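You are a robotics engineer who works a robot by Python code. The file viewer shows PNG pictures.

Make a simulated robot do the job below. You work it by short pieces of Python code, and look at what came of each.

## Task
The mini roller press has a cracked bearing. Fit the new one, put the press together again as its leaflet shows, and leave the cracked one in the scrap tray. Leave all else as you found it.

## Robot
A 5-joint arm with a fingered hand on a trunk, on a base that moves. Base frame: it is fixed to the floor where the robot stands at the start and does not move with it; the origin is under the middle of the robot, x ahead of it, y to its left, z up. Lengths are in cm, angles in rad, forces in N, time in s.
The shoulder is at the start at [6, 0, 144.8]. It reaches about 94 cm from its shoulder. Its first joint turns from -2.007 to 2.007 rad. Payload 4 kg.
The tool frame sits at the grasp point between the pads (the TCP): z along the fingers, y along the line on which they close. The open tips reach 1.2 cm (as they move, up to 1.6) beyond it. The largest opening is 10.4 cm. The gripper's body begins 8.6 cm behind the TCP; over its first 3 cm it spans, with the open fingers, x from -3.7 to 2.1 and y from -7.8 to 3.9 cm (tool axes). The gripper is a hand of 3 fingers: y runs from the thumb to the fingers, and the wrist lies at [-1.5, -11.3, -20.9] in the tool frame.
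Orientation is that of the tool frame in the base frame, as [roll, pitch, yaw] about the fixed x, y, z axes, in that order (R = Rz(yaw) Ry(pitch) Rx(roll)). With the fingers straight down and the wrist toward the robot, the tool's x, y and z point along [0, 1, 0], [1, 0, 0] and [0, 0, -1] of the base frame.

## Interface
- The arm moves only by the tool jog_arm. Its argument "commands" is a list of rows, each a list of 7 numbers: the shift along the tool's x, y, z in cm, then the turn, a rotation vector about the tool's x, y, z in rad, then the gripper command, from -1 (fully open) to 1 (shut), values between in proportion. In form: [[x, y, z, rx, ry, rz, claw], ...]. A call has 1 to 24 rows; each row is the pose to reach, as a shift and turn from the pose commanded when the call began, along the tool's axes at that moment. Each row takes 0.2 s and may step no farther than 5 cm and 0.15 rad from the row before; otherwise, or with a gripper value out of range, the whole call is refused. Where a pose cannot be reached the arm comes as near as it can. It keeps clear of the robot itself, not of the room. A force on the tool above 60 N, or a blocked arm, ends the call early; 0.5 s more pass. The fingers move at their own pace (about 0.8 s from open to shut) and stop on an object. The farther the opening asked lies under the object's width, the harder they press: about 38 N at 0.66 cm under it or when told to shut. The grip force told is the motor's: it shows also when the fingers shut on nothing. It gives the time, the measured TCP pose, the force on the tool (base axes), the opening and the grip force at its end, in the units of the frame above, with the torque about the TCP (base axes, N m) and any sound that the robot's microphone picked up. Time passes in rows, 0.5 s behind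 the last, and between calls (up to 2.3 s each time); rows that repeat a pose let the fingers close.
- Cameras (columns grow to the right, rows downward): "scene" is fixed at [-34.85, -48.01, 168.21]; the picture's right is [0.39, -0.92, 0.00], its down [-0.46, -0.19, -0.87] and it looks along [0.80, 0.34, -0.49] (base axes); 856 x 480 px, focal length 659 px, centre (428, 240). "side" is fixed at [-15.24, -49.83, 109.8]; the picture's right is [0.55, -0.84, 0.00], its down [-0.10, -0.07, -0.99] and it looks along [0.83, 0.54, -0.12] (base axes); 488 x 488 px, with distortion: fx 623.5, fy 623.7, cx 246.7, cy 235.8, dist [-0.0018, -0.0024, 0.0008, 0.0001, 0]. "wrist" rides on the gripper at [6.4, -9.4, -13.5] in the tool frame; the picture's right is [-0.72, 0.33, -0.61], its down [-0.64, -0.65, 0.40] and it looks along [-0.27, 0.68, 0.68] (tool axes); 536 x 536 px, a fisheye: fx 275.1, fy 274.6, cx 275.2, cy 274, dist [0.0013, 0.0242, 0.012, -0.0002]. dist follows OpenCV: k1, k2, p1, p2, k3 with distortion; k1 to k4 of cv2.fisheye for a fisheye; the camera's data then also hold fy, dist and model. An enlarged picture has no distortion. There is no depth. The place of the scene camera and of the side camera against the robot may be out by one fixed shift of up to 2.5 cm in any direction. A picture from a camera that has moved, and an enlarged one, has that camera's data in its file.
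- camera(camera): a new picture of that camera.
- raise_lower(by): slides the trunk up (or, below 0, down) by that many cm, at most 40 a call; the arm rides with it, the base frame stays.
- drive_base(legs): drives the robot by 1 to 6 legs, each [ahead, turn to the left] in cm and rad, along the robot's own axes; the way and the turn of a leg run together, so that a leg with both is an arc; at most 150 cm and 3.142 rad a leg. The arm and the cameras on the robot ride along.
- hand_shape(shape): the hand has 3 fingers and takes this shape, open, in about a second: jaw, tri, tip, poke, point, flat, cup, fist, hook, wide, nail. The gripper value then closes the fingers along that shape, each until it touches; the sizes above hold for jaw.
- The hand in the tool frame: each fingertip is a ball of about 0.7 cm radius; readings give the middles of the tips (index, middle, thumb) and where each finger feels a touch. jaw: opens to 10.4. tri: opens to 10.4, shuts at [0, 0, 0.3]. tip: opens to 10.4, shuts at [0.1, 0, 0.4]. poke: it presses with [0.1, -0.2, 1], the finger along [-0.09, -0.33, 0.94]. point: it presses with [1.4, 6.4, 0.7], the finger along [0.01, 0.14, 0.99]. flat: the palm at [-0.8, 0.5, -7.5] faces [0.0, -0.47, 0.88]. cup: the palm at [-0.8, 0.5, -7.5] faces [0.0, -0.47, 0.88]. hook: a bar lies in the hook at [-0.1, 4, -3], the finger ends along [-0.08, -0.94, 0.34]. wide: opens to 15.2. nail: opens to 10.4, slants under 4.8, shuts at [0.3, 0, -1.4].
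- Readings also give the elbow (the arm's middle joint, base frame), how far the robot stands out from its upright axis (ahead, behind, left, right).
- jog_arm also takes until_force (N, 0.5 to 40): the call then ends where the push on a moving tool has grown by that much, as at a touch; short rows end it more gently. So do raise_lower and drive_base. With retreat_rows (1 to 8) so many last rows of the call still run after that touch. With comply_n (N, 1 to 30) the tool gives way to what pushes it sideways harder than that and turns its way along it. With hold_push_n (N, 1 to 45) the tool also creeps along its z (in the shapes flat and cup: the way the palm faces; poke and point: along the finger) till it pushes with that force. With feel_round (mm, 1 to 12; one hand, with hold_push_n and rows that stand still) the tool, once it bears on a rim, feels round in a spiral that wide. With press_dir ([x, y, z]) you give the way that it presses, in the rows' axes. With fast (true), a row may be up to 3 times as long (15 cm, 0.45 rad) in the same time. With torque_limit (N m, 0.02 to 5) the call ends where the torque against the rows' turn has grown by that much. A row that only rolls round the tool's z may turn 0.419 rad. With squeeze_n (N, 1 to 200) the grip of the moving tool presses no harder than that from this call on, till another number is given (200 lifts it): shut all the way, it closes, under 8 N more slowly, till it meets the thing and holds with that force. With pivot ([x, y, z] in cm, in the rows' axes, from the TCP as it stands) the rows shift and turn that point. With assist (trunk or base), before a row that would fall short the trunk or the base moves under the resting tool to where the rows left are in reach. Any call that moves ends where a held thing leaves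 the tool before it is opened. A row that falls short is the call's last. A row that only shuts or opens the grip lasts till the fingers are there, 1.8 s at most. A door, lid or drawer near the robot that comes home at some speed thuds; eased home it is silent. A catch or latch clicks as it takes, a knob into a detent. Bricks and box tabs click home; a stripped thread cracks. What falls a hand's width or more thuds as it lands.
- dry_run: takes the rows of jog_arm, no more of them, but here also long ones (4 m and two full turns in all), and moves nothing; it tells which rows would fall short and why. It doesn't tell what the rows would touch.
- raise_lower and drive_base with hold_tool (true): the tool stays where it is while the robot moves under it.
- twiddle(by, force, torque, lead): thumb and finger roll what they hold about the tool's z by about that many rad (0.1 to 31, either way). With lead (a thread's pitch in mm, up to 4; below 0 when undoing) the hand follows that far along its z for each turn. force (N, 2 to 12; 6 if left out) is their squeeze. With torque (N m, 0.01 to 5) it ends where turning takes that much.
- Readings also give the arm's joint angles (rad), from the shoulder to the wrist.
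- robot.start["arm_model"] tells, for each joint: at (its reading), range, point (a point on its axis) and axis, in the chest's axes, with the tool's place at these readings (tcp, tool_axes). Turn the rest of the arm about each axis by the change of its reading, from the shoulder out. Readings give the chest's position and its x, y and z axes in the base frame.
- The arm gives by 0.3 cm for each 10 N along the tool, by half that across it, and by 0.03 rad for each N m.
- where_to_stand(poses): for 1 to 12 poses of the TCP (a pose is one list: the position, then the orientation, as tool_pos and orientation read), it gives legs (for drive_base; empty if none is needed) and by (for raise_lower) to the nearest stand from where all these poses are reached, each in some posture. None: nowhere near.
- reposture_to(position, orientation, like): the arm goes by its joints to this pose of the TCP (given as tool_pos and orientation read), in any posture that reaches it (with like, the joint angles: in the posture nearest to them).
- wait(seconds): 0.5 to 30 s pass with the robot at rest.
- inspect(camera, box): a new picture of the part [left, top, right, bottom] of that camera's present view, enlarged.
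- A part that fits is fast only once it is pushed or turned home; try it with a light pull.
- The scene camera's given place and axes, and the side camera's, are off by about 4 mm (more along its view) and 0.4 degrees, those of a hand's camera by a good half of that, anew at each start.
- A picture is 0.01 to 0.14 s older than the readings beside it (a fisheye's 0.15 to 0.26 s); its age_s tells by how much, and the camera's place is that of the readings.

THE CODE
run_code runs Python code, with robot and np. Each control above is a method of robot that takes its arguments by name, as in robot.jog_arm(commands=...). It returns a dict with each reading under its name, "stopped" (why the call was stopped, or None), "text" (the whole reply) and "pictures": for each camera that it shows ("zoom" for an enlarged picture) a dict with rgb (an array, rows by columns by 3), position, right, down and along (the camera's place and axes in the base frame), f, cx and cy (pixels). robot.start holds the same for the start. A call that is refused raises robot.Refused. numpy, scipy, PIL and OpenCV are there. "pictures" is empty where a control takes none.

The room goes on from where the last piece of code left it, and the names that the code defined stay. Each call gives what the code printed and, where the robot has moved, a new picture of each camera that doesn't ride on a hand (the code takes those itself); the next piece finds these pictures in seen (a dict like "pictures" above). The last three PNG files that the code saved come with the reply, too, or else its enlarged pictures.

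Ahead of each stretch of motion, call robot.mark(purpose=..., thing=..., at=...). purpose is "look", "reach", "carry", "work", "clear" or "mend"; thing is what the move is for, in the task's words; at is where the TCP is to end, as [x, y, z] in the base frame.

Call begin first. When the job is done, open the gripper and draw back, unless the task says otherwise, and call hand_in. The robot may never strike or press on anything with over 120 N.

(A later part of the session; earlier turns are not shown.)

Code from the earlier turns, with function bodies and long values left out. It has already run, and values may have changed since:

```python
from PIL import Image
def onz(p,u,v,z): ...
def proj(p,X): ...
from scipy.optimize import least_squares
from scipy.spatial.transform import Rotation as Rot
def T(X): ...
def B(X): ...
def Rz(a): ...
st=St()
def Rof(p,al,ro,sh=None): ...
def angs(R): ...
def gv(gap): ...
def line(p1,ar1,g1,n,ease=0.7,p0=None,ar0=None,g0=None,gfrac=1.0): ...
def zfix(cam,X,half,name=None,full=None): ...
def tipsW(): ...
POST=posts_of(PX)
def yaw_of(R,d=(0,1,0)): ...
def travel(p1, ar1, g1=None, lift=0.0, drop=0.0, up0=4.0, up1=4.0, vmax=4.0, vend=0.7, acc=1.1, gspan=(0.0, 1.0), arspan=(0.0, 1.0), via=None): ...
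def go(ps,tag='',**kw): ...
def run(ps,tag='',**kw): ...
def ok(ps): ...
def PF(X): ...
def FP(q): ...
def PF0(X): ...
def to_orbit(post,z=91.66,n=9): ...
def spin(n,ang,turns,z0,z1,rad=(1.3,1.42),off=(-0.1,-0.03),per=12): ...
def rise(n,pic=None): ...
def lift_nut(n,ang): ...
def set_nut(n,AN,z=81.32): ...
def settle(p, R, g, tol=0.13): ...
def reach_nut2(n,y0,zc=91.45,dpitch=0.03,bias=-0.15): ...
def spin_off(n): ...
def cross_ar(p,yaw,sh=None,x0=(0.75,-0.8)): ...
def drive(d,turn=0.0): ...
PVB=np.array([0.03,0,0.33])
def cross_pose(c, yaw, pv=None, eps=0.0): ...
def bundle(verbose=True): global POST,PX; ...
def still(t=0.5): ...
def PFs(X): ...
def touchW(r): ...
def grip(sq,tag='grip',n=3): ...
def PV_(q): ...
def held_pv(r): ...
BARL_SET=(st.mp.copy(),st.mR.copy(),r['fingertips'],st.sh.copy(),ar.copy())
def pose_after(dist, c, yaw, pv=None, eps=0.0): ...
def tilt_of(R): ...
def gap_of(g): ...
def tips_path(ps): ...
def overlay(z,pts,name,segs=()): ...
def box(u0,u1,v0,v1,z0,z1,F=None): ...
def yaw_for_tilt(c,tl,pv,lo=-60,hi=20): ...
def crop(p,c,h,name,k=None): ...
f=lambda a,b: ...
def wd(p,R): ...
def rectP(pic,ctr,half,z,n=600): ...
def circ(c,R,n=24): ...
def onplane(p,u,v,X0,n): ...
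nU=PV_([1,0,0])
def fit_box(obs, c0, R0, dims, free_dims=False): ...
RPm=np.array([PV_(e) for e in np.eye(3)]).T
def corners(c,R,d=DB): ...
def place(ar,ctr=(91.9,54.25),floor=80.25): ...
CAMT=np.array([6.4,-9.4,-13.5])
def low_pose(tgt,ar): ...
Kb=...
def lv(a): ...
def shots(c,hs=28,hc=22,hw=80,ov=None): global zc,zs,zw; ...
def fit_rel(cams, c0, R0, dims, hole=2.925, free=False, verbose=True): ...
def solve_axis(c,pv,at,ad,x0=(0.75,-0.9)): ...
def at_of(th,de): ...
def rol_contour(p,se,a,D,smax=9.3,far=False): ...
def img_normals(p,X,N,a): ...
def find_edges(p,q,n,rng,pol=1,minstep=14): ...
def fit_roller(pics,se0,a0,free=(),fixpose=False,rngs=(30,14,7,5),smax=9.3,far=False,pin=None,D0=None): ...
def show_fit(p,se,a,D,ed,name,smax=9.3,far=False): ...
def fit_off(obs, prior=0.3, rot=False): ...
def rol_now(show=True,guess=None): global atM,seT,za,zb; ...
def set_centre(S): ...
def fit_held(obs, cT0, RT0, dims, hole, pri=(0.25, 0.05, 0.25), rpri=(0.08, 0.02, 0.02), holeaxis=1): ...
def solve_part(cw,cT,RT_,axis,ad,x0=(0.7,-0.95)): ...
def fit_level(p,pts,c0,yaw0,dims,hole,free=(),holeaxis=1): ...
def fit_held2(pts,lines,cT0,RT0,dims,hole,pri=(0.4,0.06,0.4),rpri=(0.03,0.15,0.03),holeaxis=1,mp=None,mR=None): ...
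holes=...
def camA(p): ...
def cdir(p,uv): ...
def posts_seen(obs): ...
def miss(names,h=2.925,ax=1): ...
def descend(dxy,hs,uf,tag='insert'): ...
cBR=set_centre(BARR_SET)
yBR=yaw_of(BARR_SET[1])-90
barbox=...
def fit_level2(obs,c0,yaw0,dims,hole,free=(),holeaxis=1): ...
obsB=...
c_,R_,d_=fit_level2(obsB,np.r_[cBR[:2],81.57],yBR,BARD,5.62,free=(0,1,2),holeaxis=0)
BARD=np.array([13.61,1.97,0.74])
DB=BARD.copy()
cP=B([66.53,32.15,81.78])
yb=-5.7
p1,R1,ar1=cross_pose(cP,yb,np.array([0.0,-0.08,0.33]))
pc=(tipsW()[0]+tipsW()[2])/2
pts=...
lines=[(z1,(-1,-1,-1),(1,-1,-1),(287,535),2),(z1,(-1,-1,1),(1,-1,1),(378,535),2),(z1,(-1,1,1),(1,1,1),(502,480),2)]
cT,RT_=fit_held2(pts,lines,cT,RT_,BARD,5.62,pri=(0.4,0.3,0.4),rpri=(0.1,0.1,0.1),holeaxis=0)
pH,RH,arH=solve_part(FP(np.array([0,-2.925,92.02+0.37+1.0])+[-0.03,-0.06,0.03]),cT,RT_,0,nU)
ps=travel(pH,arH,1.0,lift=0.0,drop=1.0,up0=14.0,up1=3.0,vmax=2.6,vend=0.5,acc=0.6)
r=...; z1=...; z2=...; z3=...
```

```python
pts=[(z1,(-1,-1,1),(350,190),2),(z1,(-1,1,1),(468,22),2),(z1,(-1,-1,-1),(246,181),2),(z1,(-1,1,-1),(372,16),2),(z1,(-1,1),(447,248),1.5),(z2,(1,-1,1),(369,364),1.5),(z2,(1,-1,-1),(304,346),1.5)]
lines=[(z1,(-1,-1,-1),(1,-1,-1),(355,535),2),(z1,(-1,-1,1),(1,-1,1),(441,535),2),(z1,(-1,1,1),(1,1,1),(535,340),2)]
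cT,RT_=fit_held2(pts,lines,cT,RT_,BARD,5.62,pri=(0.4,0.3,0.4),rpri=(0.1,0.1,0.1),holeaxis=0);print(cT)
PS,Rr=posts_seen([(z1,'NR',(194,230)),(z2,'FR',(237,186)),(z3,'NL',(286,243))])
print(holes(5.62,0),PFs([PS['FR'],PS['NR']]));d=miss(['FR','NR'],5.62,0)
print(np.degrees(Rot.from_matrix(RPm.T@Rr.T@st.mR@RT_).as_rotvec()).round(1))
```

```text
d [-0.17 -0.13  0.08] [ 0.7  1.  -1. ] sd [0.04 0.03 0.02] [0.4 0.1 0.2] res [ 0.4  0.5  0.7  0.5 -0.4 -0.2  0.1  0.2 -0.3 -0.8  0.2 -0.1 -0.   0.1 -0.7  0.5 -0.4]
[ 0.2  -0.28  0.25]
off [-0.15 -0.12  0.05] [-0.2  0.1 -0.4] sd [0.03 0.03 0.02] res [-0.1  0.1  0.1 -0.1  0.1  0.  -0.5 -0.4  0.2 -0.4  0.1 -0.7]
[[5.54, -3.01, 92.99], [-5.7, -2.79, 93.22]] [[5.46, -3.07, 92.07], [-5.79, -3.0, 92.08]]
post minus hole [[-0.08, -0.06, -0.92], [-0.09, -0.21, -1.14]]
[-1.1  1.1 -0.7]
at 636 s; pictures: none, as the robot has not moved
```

```python
robot.mark(purpose='work',thing='right tie bar',at=[float(x) for x in st.p-[0,0,3.3]])
def bar_correct(nf,nn,extra_pitch=0.0):
    mid=(PS[nf]+PS[nn])/2;ad=PS[nf]-PS[nn];ad/=np.linalg.norm(ad);ad=ad+[0,0,extra_pitch];ad/=np.linalg.norm(ad)
    cb=cT+RT_@np.array([0,0,-DB[2]/2]);cw=st.mp+st.mR@cb
    tgt=np.r_[mid[:2],cw[2]]
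    # differential: the same solver for now and for the target
    pa,Ra,ara=solve_axis(cw,cb,RT_[:,0],st.mR@RT_[:,0],angs(st.R)[1:]);pb,Rb,arb=solve_axis(tgt,cb,RT_[:,0],ad,angs(st.R)[1:])
    print('shift',((pb-pa)@RPm).round(2),'dar',(arb-ara).round(3),'height',round(cw[2]-mid[2],2))
    return st.p+pb-pa,np.array(angs(st.R)[1:])+arb-ara,cw[2]-mid[2]
p1,ar1,h=bar_correct('FR','NR',-0.01)
print((st.mp-st.p)@RPm)
mp1=st.mp.copy()
ps=[(p1-[0,0,x],Rof(p1,*ar1),1.0) for x in (0.25,0.55,0.8,1.0,1.2,1.4,1.7,2.1,2.5,2.85,3.1,3.3,3.45,3.6)]
r=run(ps,'insert',until_force=2.6)
r=still();print('moved',((st.mp-mp1)@RPm).round(2),r['fingertips'],'F',(np.array(r['mean force'])@RPm).round(1),'M',(np.array(r['wrist_torque'])@RPm).round(2),touchW(r))
zh=PF(st.mp)[2]-0.7
z1=zfix('wrist',FP([-5.7,-2.9,zh]),32,'c1');z2=zfix('wrist',FP([5.9,-3.4,zh]),18,'c2');z3=zfix('wrist',POST['NL'],18,'c3')
```

```text
shift [-0.1  -0.13 -0.  ] dar [ 0.   -0.02] height 1.02
[ 0.04  0.07 -0.01]
insert t 639.7 | T [65.58 46.37 90.56] err [0. 0. 0.] [0. 0. 0.] | F [-0.8  0.2 -0.1] M [-0.01 -0.01 -0.04] gap 1.33 ff 12.1 touch [[0.15, 0.91, 0.44], None, [0.12, -1.08, 0.27]]
    stopped in row 14: the force on the tool changed by as much as was asked; the commanded pose now lies on the row's line, as far along as the tool got
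moved [-0.26 -0.12 -3.22] [[0.1, 1.23, 0.34], [-0.85, -0.18, -5.9], [0.13, -1.6, 0.3]] F [ 0.2 -0.2 -1. ] M [0.   0.   0.06] [[-0.09, -1.87, 90.16], None, [-0.2, -3.83, 90.29]]
at 640 s; pictures: scene, side, c1.png, c2.png, c3.png
```

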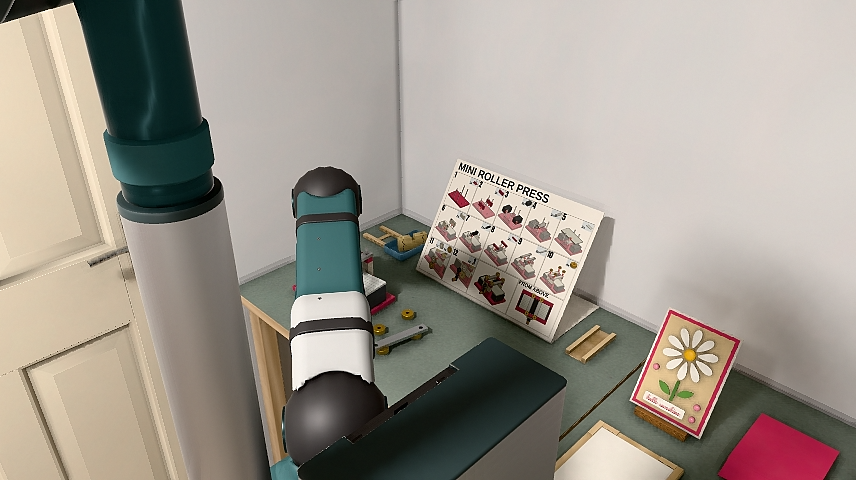

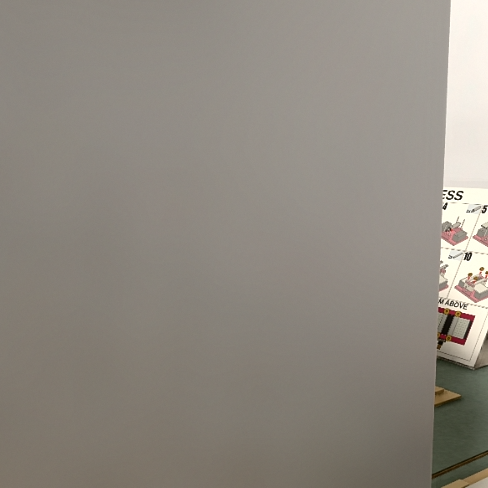

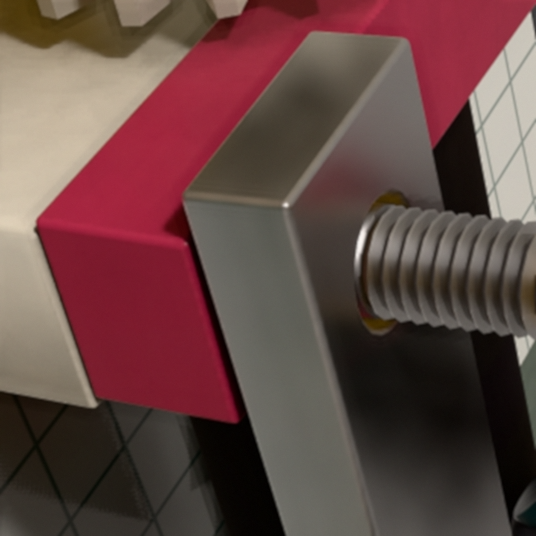

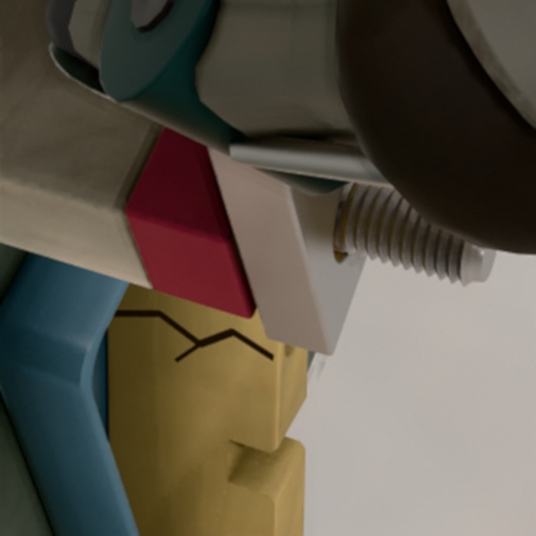

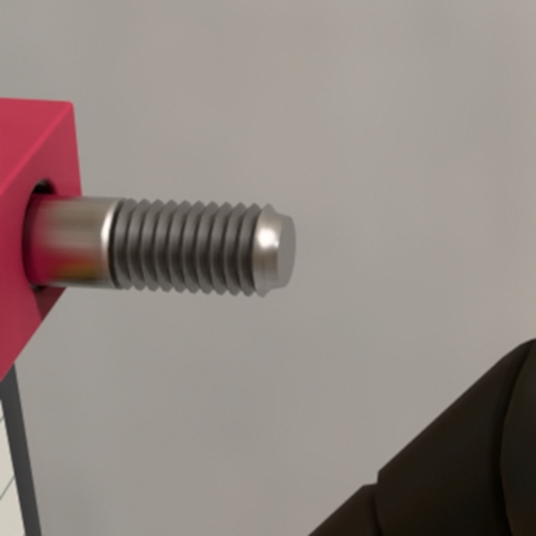

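```python
robot.mark(purpose='clear',thing='right tie bar',at=[float(x) for x in st.p+[0,0,3]])
r=run([(st.p.copy()+[0,0,0.03],st.R.copy(),gv(2.7))],'open')
print(r['fingertips'],touchW(r))
cBL=BARL_SET[0]+BARL_SET[1]@((np.array(BARL_SET[2])[0]+np.array(BARL_SET[2])[2])/2);yBL=yaw_of(BARL_SET[1])-90;print(T(cBL),yBL,T(BARL_SET[3]),BARL_SET[4])
dC=1.3-T(st.sh)[1]
pP,RP,arP=pose_after(dC,cBL+[0,0,4.2],yBL,PVB)
ps=travel(pP,arP,gv(3.4),lift=3.2,drop=0.0,up0=3.0,up1=9.0,vmax=4.2,vend=0.8,acc=1.0,gspan=(0.15,0.8))
for x in tips_path(ps): print(x)
robot.mark(purpose='reach',thing='left tie bar',at=[float(x) for x in cBL+[0,0,0.25]])
if ok(ps):
    r=go(ps,'swing')
    r=still();zc=zfix('scene',FP([0,0,88]),30,'s2')
    r=drive(dC)
    r=still();print(T(tipsW()).round(2))
    zw=zfix('wrist',cBL+B([-1.5,0,0]),85,'w2');overlay(zw,[],'w2',barbox(cBL,yBL,81.95))
    Rw=np.array([B(e) for e in Rz(np.radians(yBL)).T]).T
    z1=zfix('wrist',cBL+Rw@[-5.8,0,0],28,'c1');z2=zfix('wrist',cBL+Rw@[6.3,-0.7,0],20,'c2')
```

```text
open t 641.5 | T [65.59 46.12 90.57] err [ 0.   -0.25 -0.02] [0. 0. 0.] | F [ 1.1 -2.3  0.1] M [-0.01  0.02  0.01] gap 2.79 ff 0.1 touch [[0.25, 2.22, 1.23], None, None]
[[0.03, 2.01, 0.43], [-0.94, -0.37, -4.92], [0.04, -2.12, 0.29]] [[0.25, -0.76, 89.43], None, None]
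[62.57 26.31 81.79] -12.87288334567269 [ 16.61   1.32 117.92] [ 0.54 -1.1 ]
[[-0.1, -0.7, 91.1], [-0.1, -4.8, 91.2]]
[[-0.1, -0.7, 91.8], [-0.1, -4.8, 91.9]]
[[-0.1, -0.7, 92.8], [-0.1, -4.8, 92.9]]
[[-0.2, -1.4, 94.2], [-0.2, -5.6, 94.3]]
[[-0.6, -4.1, 94.7], [-0.7, -8.3, 94.8]]
[[-1.1, -7.8, 94.9], [-1.3, -12.0, 95.0]]
[[-1.7, -11.8, 94.8], [-2.0, -16.1, 94.9]]
[[-2.3, -15.8, 94.5], [-2.7, -20.2, 94.5]]
[[-2.8, -19.8, 94.0], [-3.4, -24.4, 94.0]]
[[-3.4, -23.7, 93.3], [-4.1, -28.4, 93.3]]
[[-3.9, -27.7, 92.2], [-4.8, -32.4, 92.2]]
[[-4.3, -31.4, 90.8], [-5.5, -36.1, 90.8]]
[[-4.7, -34.0, 89.0], [-5.9, -38.7, 89.0]]
[[-4.8, -35.3, 87.2], [-6.2, -40.0, 87.2]]
[[-4.9, -35.6, 86.0], [-6.2, -40.2, 86.0]]
swing t 645.0 | T [62.31 10.83 86.17] err [ 0.02 -0.16 -0.05] [-2. -1. -2.] | F [ 0.4 -0.8  0.5] M [-0.01  0.01  0.  ] gap 3.18 ff 0.1 touch None
drive t 647.4 | T [62.35 26.14 86.17] err [0. 0. 0.] [0. 0. 0.] | F [0.5 0.5 0. ] M [-0.01  0.02  0.03] gap 3.18 ff 0.0 touch None
base [17.   -4.67 89.6 ] shoulder [ 16.69   1.38 117.94]
[[63.2  28.37 85.97]
 [59.34 26.6  89.79]
 [62.04 23.8  85.87]]
at 648 s; pictures: scene, side, w2.png, c1.png, c2.png
```

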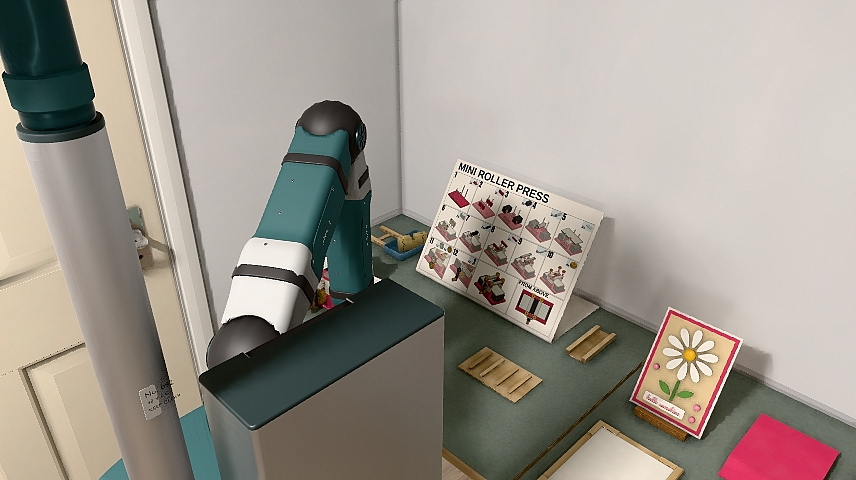

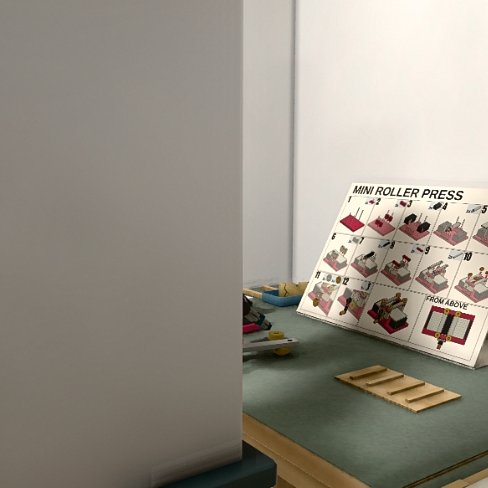

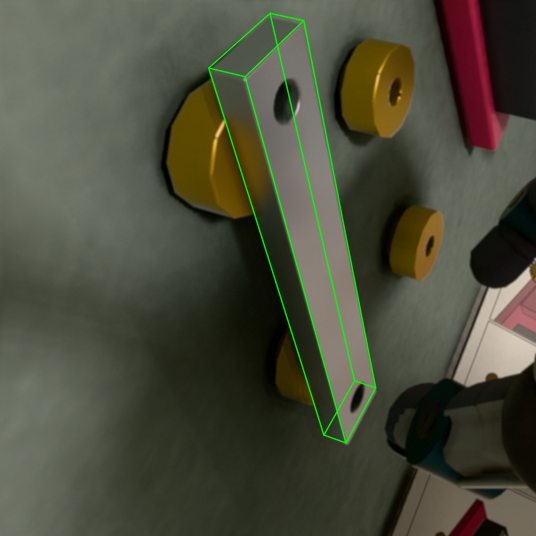

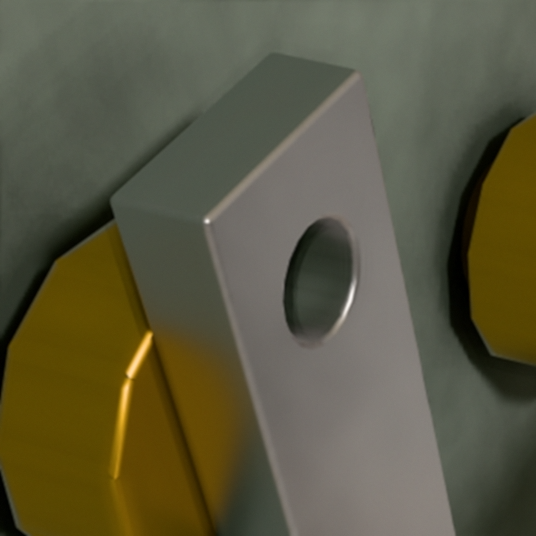

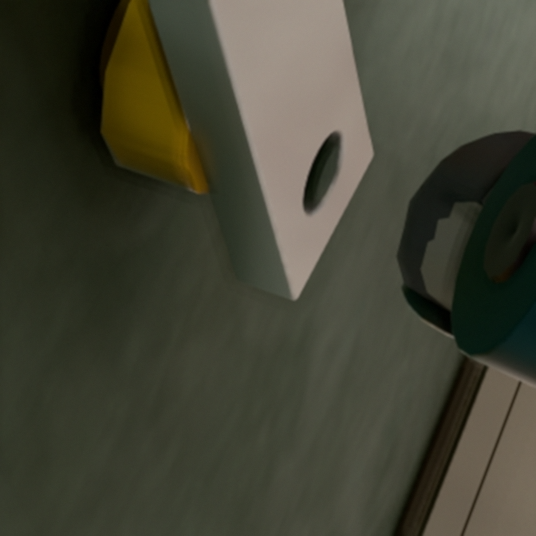

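```python
obsB=[(z1,(-1,-1,1),(206,222)),(z1,(-1,1,1),(359,71)),(z1,(-1,-1,-1),(109,201)),(z1,(-1,1,-1),(273,52)),(z1,(-1,1),(322,283)),(z2,(1,-1,1),(296,301)),(z2,(1,-1,-1),(236,276)),(z2,(1,1,1),(374,153)),(z2,(1,1),(323,172))]
c_,R_,d_=fit_level2(obsB,np.r_[cBL[:2],81.57],yBL,BARD,5.62,free=(0,1,2),holeaxis=0)
c_,R_,d_=fit_level2(obsB,np.r_[cBL[:2],81.57],yBL,BARD,5.62,holeaxis=0)
yb=yaw_of(R_,(1,0,0));cP=np.r_[(c_[:2]+cBL[:2])/2,81.76]+B([0,0.03,0]);print(T(cP),yb)
p1,R1,ar1=cross_pose(cP,yb,np.array([0.0,-0.08,0.33]))
ps=line(p1,ar1,gv(3.0),5,ease=0.6)
r=run(ps,'down',until_force=3)
print(T(tipsW()).round(2),r.get('touch'))
pc=(tipsW()[0]+tipsW()[2])/2;print(T(pc-cP))
if not r['stopped'] and np.abs(pc-cP).max()<0.25:
    r=grip(12);print(T(tipsW()).round(2),r['touch'],r['fingertips'])
    RT_=st.mR.T@R_;cT=st.mR.T@(c_-st.mp);print(cT)
    robot.mark(purpose='carry',thing='left tie bar',at=[float(x) for x in FP([-0.2,2.92,90.5])])
    p0=st.p.copy();R0=st.R.copy()
    r=run([(p0+[0,0,h],R0,1.0) for h in (0.3,0.8,1.5,2.4)],'lift',until_force=5)
    r=still();print(r['fingertips'],r['touch'],T(r['mean force']),T(r['wrist_torque']))
    cw=st.mp+st.mR@cT;Rw=st.mR@RT_
    z1=zfix('wrist',cw+Rw@[-5.8,0,0],30,'c1');z2=zfix('wrist',cw+Rw@[6.3,-1,0],18,'c2');zw=zfix('wrist',cw+Rw@[-1.5,0,0],85,'w2');overlay(zw,[],'w2',Kb())
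```

```text
[62.45 26.17 81.7 ] yaw -12.55 [13.63  1.97  0.74] sd [0.03 0.   0.01 0.   0.02 0.01 0.01] res [-0.   0.9  2.4  0.4  0.2 -1.2 -1.4  0.1 -1.3 -0.2 -0.5 -1.7  1.3  2.6 -0.5  0.2 -0.1 -1.2]
[62.42 26.16 81.72] yaw -12.55 [13.61  1.97  0.74] sd [0.01 0.   0.01 0.  ] res [-0.1  1.1  2.3  0.6  0.3 -1.  -1.3  0.3 -1.6 -1.1 -0.4 -1.7  1.4  2.6 -0.5  0.1  0.  -0.8]
[62.5  26.27 81.76] -12.54616582781751
down t 650.0 | T [62.32 26.46 81.84] err [ 0.06  0.06 -0.13] [ 4.  2. -4.] | F [-0.2  0.   0.2] M [0.01 0.03 0.03] gap 3.04 ff 0.1 touch None
[[63.17 28.66 81.68]
 [59.28 26.86 85.45]
 [62.02 24.17 81.65]] None
[ 0.1   0.15 -0.1 ]
grip t 651.5 | T [62.32 26.48 81.88] err [ 0.02  0.05 -0.02] [ 2.  1. -2.] | F [0.3 0.  0.1] M [ 0.01 -0.04  0.  ] gap 1.51 ff 11.8 touch [[0.12, 0.91, 0.4], None, [-0.01, -1.01, 0.32]]
[[62.79 27.66 81.53]
 [58.84 26.96 85.84]
 [62.21 24.84 81.67]] [[0.12, 0.91, 0.4], None, [-0.01, -1.01, 0.32]] [[0.15, 1.26, 0.38], [-0.87, -0.28, -5.21], [-0.01, -1.62, 0.33]]
[ 0.02 -0.29  0.23]
lift t 653.0 | T [62.31 26.35 84.19] err [ 0.01 -0.11 -0.1 ] [-1. -0. -0.] | F [-0.1  0.1 -0.8] M [-0.01  0.04  0.02] gap 1.47 ff 11.8 touch [[0.18, 0.9, 0.35], None, [0.16, -1.1, 0.28]]
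[[0.15, 1.26, 0.38], [-0.87, -0.18, -5.93], [-0.01, -1.62, 0.33]] [[0.23, 0.91, 0.41], None, [0.07, -1.13, 0.22]] [ 0.22  0.03 -1.76] [-0.03 -0.01 -0.02]
at 654 s; pictures: scene, side, c1.png, c2.png, w2.png
```

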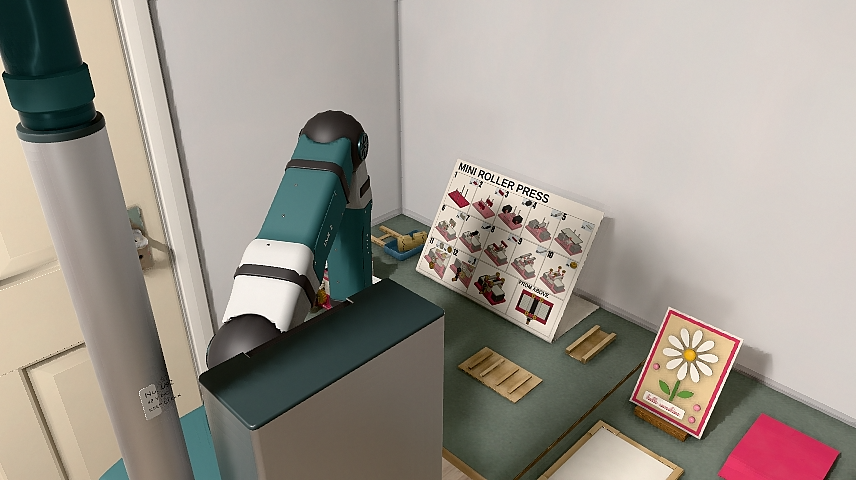

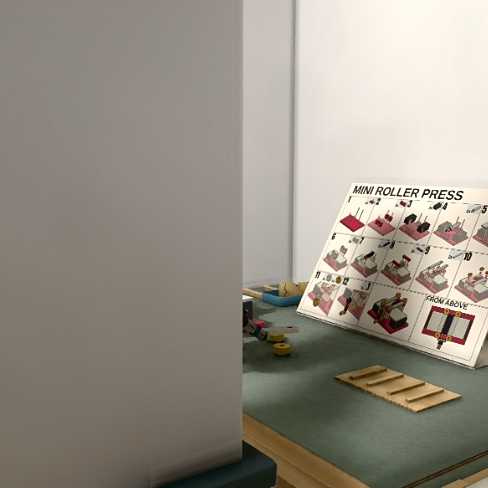

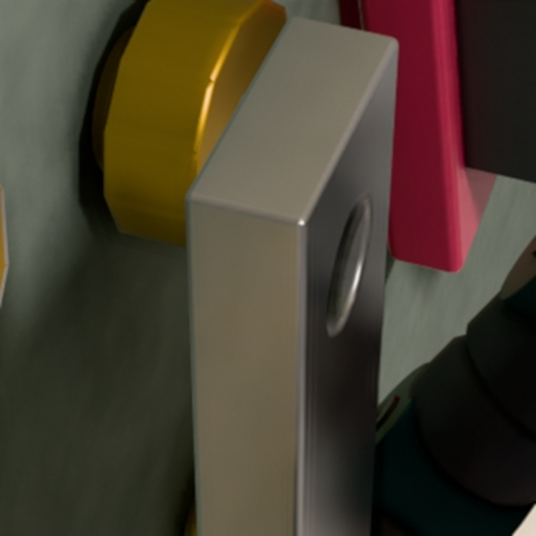

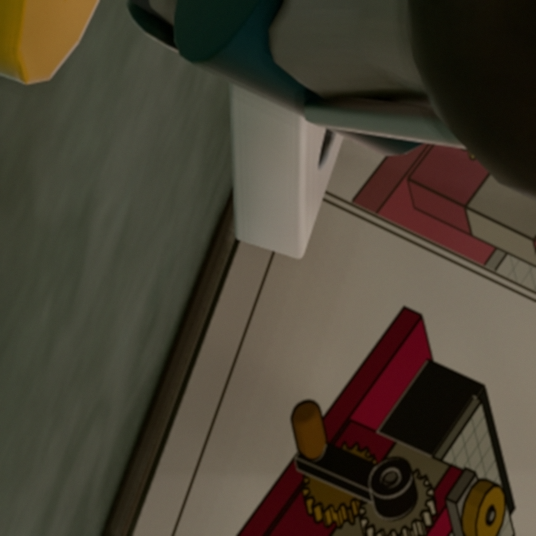

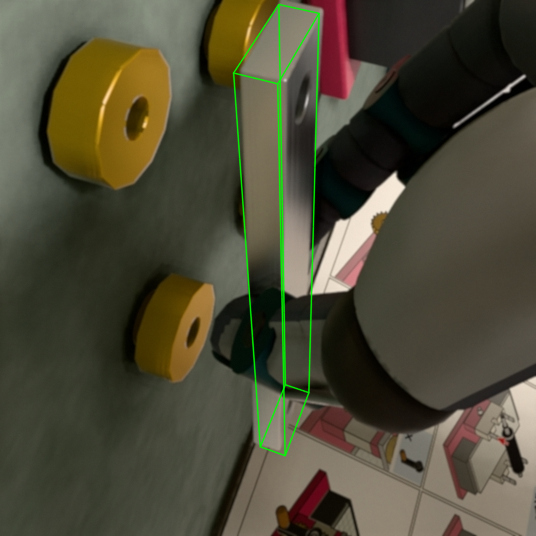

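```python
pts=[(z1,(-1,-1,1),(302,222),2),(z1,(-1,1,1),(397,41),2),(z1,(-1,-1,-1),(186,197),2),(z1,(-1,1,-1),(293,16),2),(z1,(-1,1),(350,266),1.5),(z2,(1,-1,1),(302,259),1.5),(z2,(1,-1,-1),(235,238),1.5)]
lines=[(z1,(-1,-1,-1),(1,-1,-1),(197,535),2),(z1,(-1,-1,1),(1,-1,1),(300,535),2),(z1,(-1,1,1),(1,1,1),(374,480),2)]
cT,RT_=fit_held2(pts,lines,cT,RT_,BARD,5.62,pri=(0.4,0.3,0.4),rpri=(0.1,0.1,0.1),holeaxis=0);print(cT)
pH,RH,arH=solve_part(FP(np.array([0,2.925,92.02+0.37+1.0])+[-0.08,-0.15,0.03]),cT,RT_,0,nU,(0.55,-1.1))
print(arH,wd(pH,RH),np.degrees(Rot.from_matrix(RPm.T@RH@RT_).as_rotvec()).round(1),PFs([pH-[0,0,3.3]+RH@np.array(q) for q in st.r['fingertips']]),'cam',PF(pH-[0,0,3.3]+RH@CAMT))
ps=travel(pH,arH,1.0,lift=0.0,drop=1.0,up0=17.0,up1=3.0,vmax=2.9,vend=0.5,acc=0.6)
print([PF(p+R@cT).round(1).tolist() for p,R,g in ps])
if ok(ps):
    r=go(ps,'carry')
    r=still();print(r['fingertips'],T(r['mean force']),holes(5.62,0))
    z1=zfix('wrist',FP([-5.7,2.9,92.8]),34,'c1');z2=zfix('wrist',FP([5.9,2.4,92.6]),18,'c2');z3=zfix('wrist',POST['NR'],28);z4=zfix('wrist',POST['FR'],18)
    Image.fromarray(np.hstack([z3['rgb'],z4['rgb']])).save('c3.png')
```

```text
d [-0.1   0.01 -0.05] [-1.9  1.3  0.1] sd [0.04 0.03 0.01] [0.3 0.1 0.2] res [ 0.5  1.   0.9 -0.8  0.4 -0.3  0.1  0.3 -1.3 -0.3 -0.6  0.2  0.9  0.   1.  -1.2 -0.3]
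[ 0.12 -0.27  0.19]
[ 0.47 -1.09] 51.88871238875748 [1.2 0.  0. ] [[0.06, 4.31, 90.07], [-4.31, 2.63, 94.65], [0.1, 1.43, 90.06]] cam [-14.8   -6.45  93.01]
[[-4.8, -22.7, 84.8], [-4.8, -22.6, 86.1], [-4.7, -22.2, 87.9], [-4.6, -21.3, 90.1], [-4.3, -19.7, 92.3], [-3.9, -17.6, 94.1], [-3.4, -15.2, 95.4], [-2.9, -12.6, 96.2], [-2.4, -9.9, 96.7], [-1.9, -7.1, 96.9], [-1.4, -4.4, 96.9], [-0.9, -1.7, 96.5], [-0.5, 0.4, 96.0], [-0.2, 2.0, 95.4], [-0.1, 2.8, 94.5], [-0.1, 2.8, 93.9], [-0.1, 2.8, 93.4]]
carry t 657.3 | T [65.4  52.27 93.75] err [-0.    0.15  0.1 ] [-2. -1.  2.] | F [ 0.4 -0.1 -1.8] M [ 0.01  0.01 -0.04] gap 1.57 ff 12.1 touch [[0.12, 0.84, 0.34], None, [0.18, -1.14, 0.28]]
[[0.2, 1.44, 0.44], [-0.87, -0.18, -5.93], [0.17, -1.54, 0.2]] [ 0.34  0.02 -1.83] [[5.52, 2.93, 93.17], [-5.72, 2.9, 93.16]]
at 658 s; pictures: scene, side, c1.png, c2.png, c3.png
```

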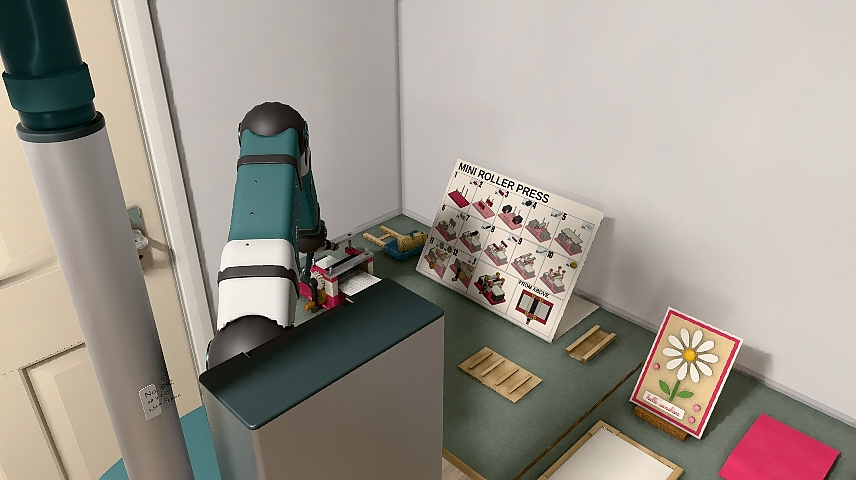

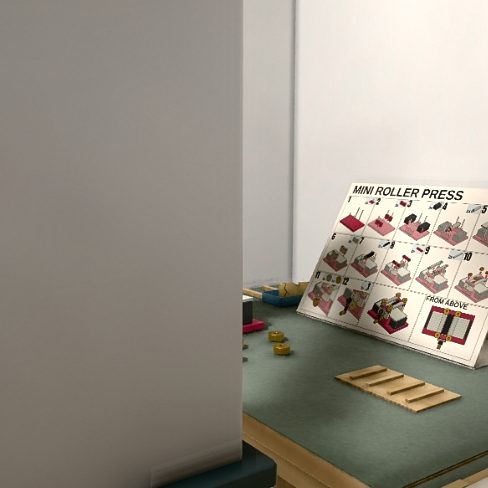

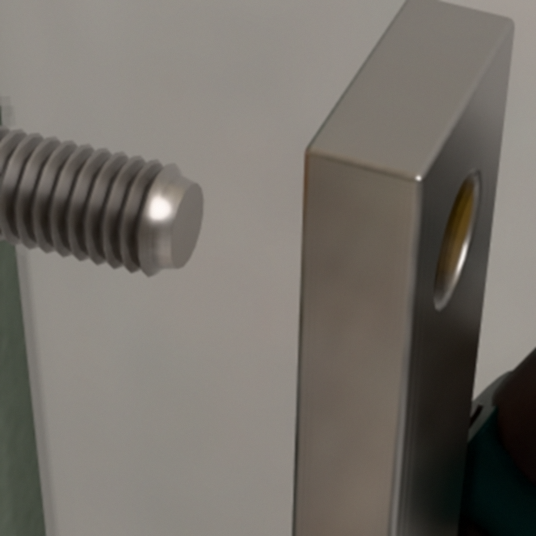

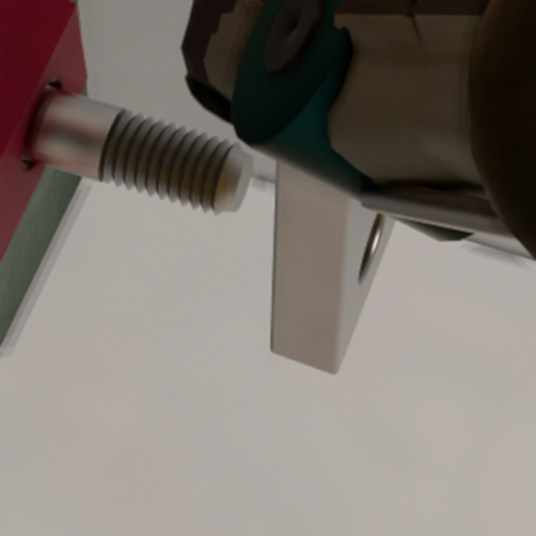

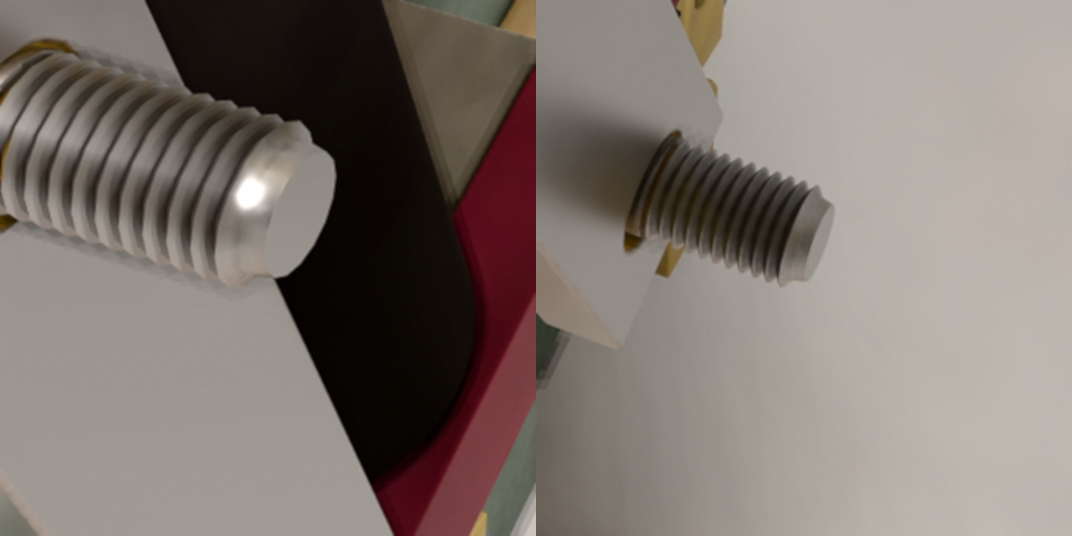

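```python
pts=[(z1,(-1,-1,1),(418,179),2),(z1,(-1,1,1),(514,21),2),(z1,(-1,-1,-1),(305,151),2),(z1,(-1,1),(458,240),1.5),(z2,(1,-1,1),(335,375),1.5),(z2,(1,-1,-1),(270,351),1.5)]
lines=[(z1,(-1,-1,-1),(1,-1,-1),(292,535),2),(z1,(-1,-1,1),(1,-1,1),(396,535),3),(z1,(-1,1,1),(1,1,1),(473,400),2),(z1,(-1,-1,-1),(-1,1,-1),(408,0),2)]
cT,RT_=fit_held2(pts,lines,cT,RT_,BARD,5.62,pri=(0.4,0.3,0.4),rpri=(0.1,0.1,0.1),holeaxis=0);print(cT)
PS,Rr=posts_seen([(z1,'NL',(187,225)),(z2,'FL',(244,183)),(z3,'NR',(301,210)),(z4,'FR',(820-536,242))])
print(holes(5.62,0),PFs([PS['FL'],PS['NL']]));d=miss(['FL','NL'],5.62,0)
print(np.degrees(Rot.from_matrix(RPm.T@Rr.T@st.mR@RT_).as_rotvec()).round(1))
p1,ar1,h=bar_correct('FL','NL',0.0)
```

```text
d [-0.02  0.05 -0.19] [ 1.2  1.2 -3.6] sd [0.05 0.04 0.01] [0.3 0.1 0.2] res [ 0.8  0.7  0.8 -0.5  0.4 -0.4 -1.3  0.   0.2 -0.   0.2  0.1  0.4 -1.7 -0.3 -0.3]
[ 0.29 -0.23  0.29]
off [-0.04 -0.05  0.03] [-0.1 -0.2 -0.4] sd [0.02 0.01 0.01] res [-0.   0.1  0.1 -0.3  0.  -0.  -0.1  0.1 -0.1 -0.2  0.1 -0.1 -0.3 -0.7]
[[5.48, 2.65, 92.85], [-5.74, 3.31, 93.1]] [[5.59, 2.84, 92.06], [-5.65, 2.91, 92.03]]
post minus hole [[0.11, 0.19, -0.79], [0.09, -0.4, -1.07]]
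[ 2.4  1.4 -3. ]
shift [ 0.07 -0.03 -0.03] dar [ 0.06 -0.1 ] height 0.93
at 658 s; pictures: none, as the robot has not moved
```

```python
robot.mark(purpose='work',thing='left tie bar',at=[float(x) for x in st.p-[0,0,3.3]])
print(np.degrees(Rot.from_matrix(RPm.T@Rof(p1,*ar1)@RT_).as_rotvec()).round(1))
ps=line(p1-[0,0,0.42],ar1,1.0,3,ease=0.5)
r=run(ps,'square')
r=still();print(r['fingertips'],T(r['mean force']),holes(5.62,0))
z1=zfix('wrist',FP([-5.7,2.9,92.6]),36,'c1');z2=zfix('wrist',FP([5.9,2.4,92.4]),18,'c2');z3=zfix('wrist',POST['NR'],28);z4=zfix('wrist',POST['FR'],18)
Image.fromarray(np.hstack([z3['rgb'],z4['rgb']])).save('c3.png')
```

```text
[-3.8 -0.1 -0.4]
square t 658.8 | T [65.38 52.15 93.13] err [-0.08 -0.04 -0.14] [-3. -2.  2.] | F [-0.4 -0.3 -2.6] M [-0.01 -0.   -0.02] gap 1.57 ff 12.0 touch [[0.2, 0.87, 0.36], None, [0.15, -1.06, 0.31]]
[[-0.06, 1.29, 0.37], [-0.87, -0.18, -5.93], [0.17, -1.54, 0.2]] [-0.08  0.18 -1.63] [[5.55, 2.77, 92.44], [-5.69, 2.83, 92.39]]
at 659 s; pictures: scene, side, c1.png, c2.png, c3.png
```

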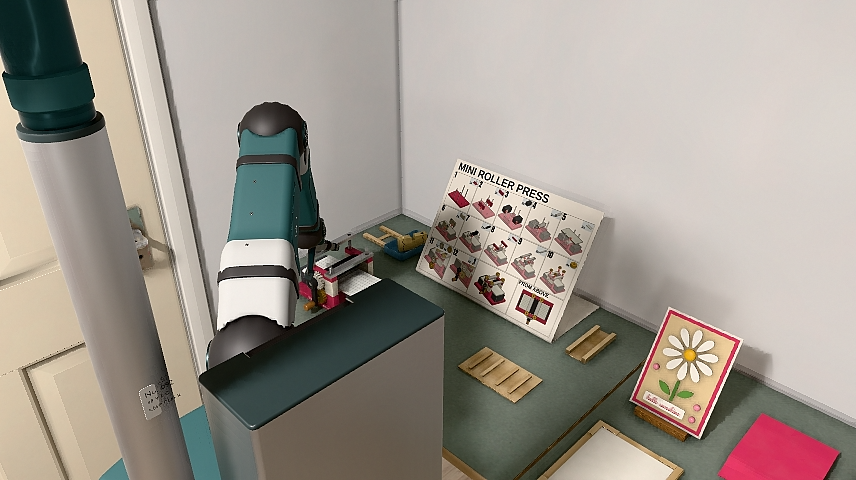

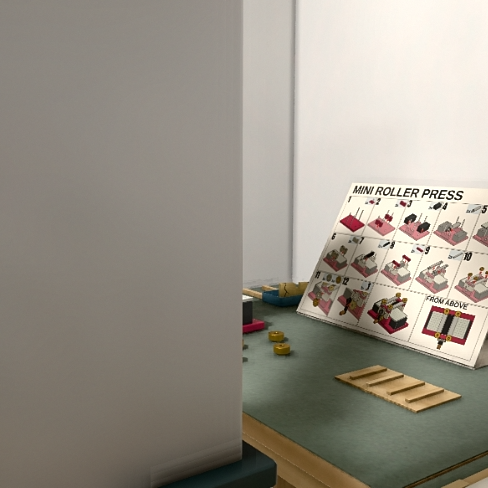

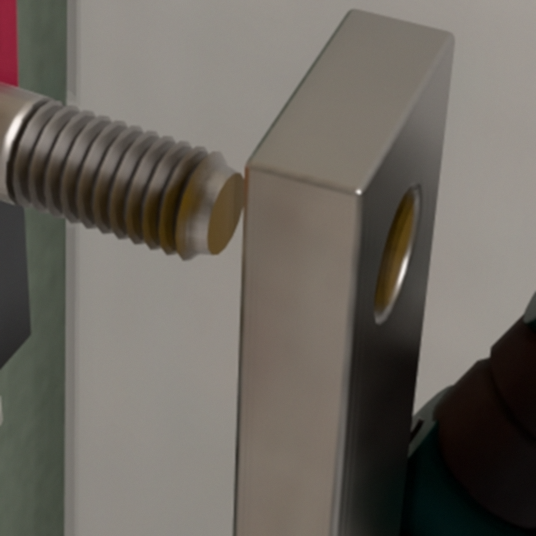

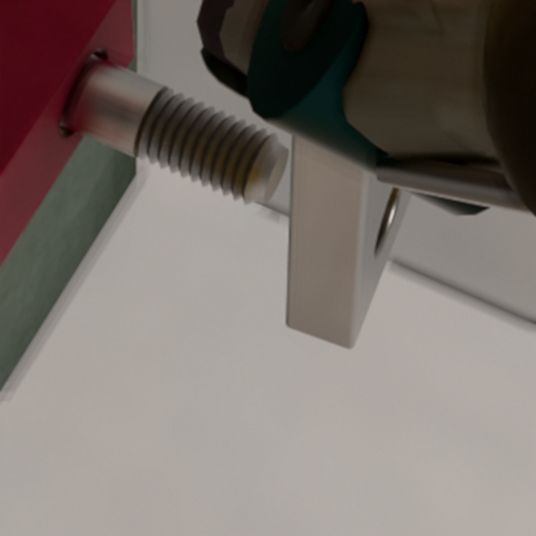

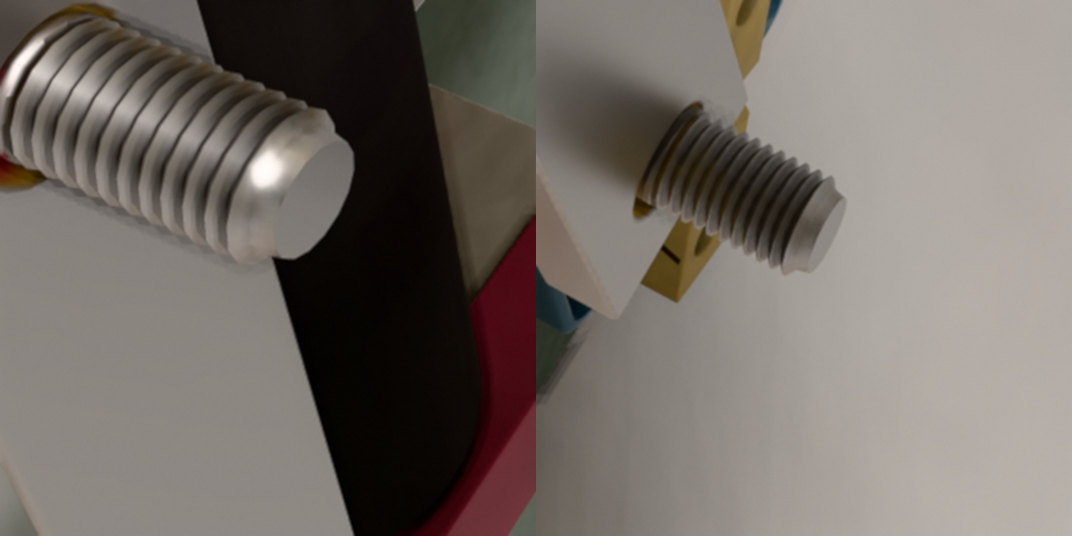

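```python
pts=[(z1,(-1,-1,1),(358,192),2),(z1,(-1,1,1),(454,36),2),(z1,(-1,-1,-1),(246,166),2),(z1,(-1,1,-1),(351,8),2),(z1,(-1,1),(398,254),1.5),(z2,(1,-1,1),(352,349),1.5),(z2,(1,-1,-1),(286,325),1.5)]
lines=[(z1,(-1,-1,-1),(1,-1,-1),(233,535),2),(z1,(-1,-1,1),(1,-1,1),(338,535),3),(z1,(-1,1,1),(1,1,1),(414,410),2)]
cT,RT_=fit_held2(pts,lines,cT,RT_,BARD,5.62,pri=(0.4,0.3,0.4),rpri=(0.1,0.1,0.1),holeaxis=0);print(cT)
PS,Rr=posts_seen([(z1,'NL',(226,213)),(z2,'FL',(277,176)),(z3,'NR',(315,199)),(z4,'FR',(828-536,234))])
print(holes(5.62,0),PFs([PS['FL'],PS['NL']]));d=miss(['FL','NL'],5.62,0)
print(np.degrees(Rot.from_matrix(RPm.T@Rr.T@st.mR@RT_).as_rotvec()).round(1))
p1,ar1,h=bar_correct('FL','NL',0.0)
```

```text
d [-0.1   0.15  0.2 ] [-0.1 -0.   0. ] sd [0.04 0.04 0.01] [0.3 0.1 0.2] res [ 1.   1.2  0.5 -0.9  0.1 -0.8  0.6  0.5 -1.3  0.  -0.1 -0.   0.6  0.2  0.5 -1.8 -0.6]
[ 0.18 -0.07  0.1 ]
off [-0.13  0.01  0.07] [-0.1 -0.1 -0.3] sd [0.02 0.01 0.01] res [ 0.   0.5  0.2 -1.1 -0.  -0.2 -0.1  0.6 -0.4  0.   0.2 -0.1 -0.2 -0.5]
[[5.44, 2.94, 92.63], [-5.8, 2.99, 92.57]] [[5.5, 2.9, 92.1], [-5.74, 2.96, 92.07]]
post minus hole [[0.06, -0.04, -0.53], [0.06, -0.03, -0.5]]
[-4.  -0.1  0. ]
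shift [ 0.06 -0.03 -0.  ] dar [ 0. -0.] height 0.52
at 659 s; pictures: none, as the robot has not moved
```

```python
s=descend((0.05,-0.02),(0.2,0.4,0.58,0.76,1.0,1.3,1.7,2.1,2.45,2.7,2.88,3.02,3.15),2.8)
print(touchW(st.r))
zh=PF(st.mp)[2]-0.5
z1=zfix('wrist',FP([-5.7,2.9,zh]),40,'c1');z2=zfix('wrist',FP([5.9,2.4,zh]),22,'c2')
```

```text
insert t 661.7 | T [65.38 52.   91.08] err [0. 0. 0.] [0. 0. 0.] | F [-0.8 -1.  -0.3] M [ 0.01  0.   -0.03] gap 1.46 ff 11.4 touch [[0.07, 0.89, 0.45], None, [-0.04, -1.08, 0.24]]
    stopped in row 10: the force on the tool changed by as much as was asked; the commanded pose now lies on the row's line, as far along as the tool got
moved [-0.04 -0.16 -2.08] [[-0.06, 1.29, 0.37], [-0.87, -0.18, -5.93], [-0.01, -1.66, 0.32]] F [-1.  -0.3 -0.7] M [-0.01  0.01  0.01]
[[0.09, 3.79, 90.8], None, [0.05, 1.82, 90.97]]
at 662 s; pictures: scene, side, c1.png, c2.png
```

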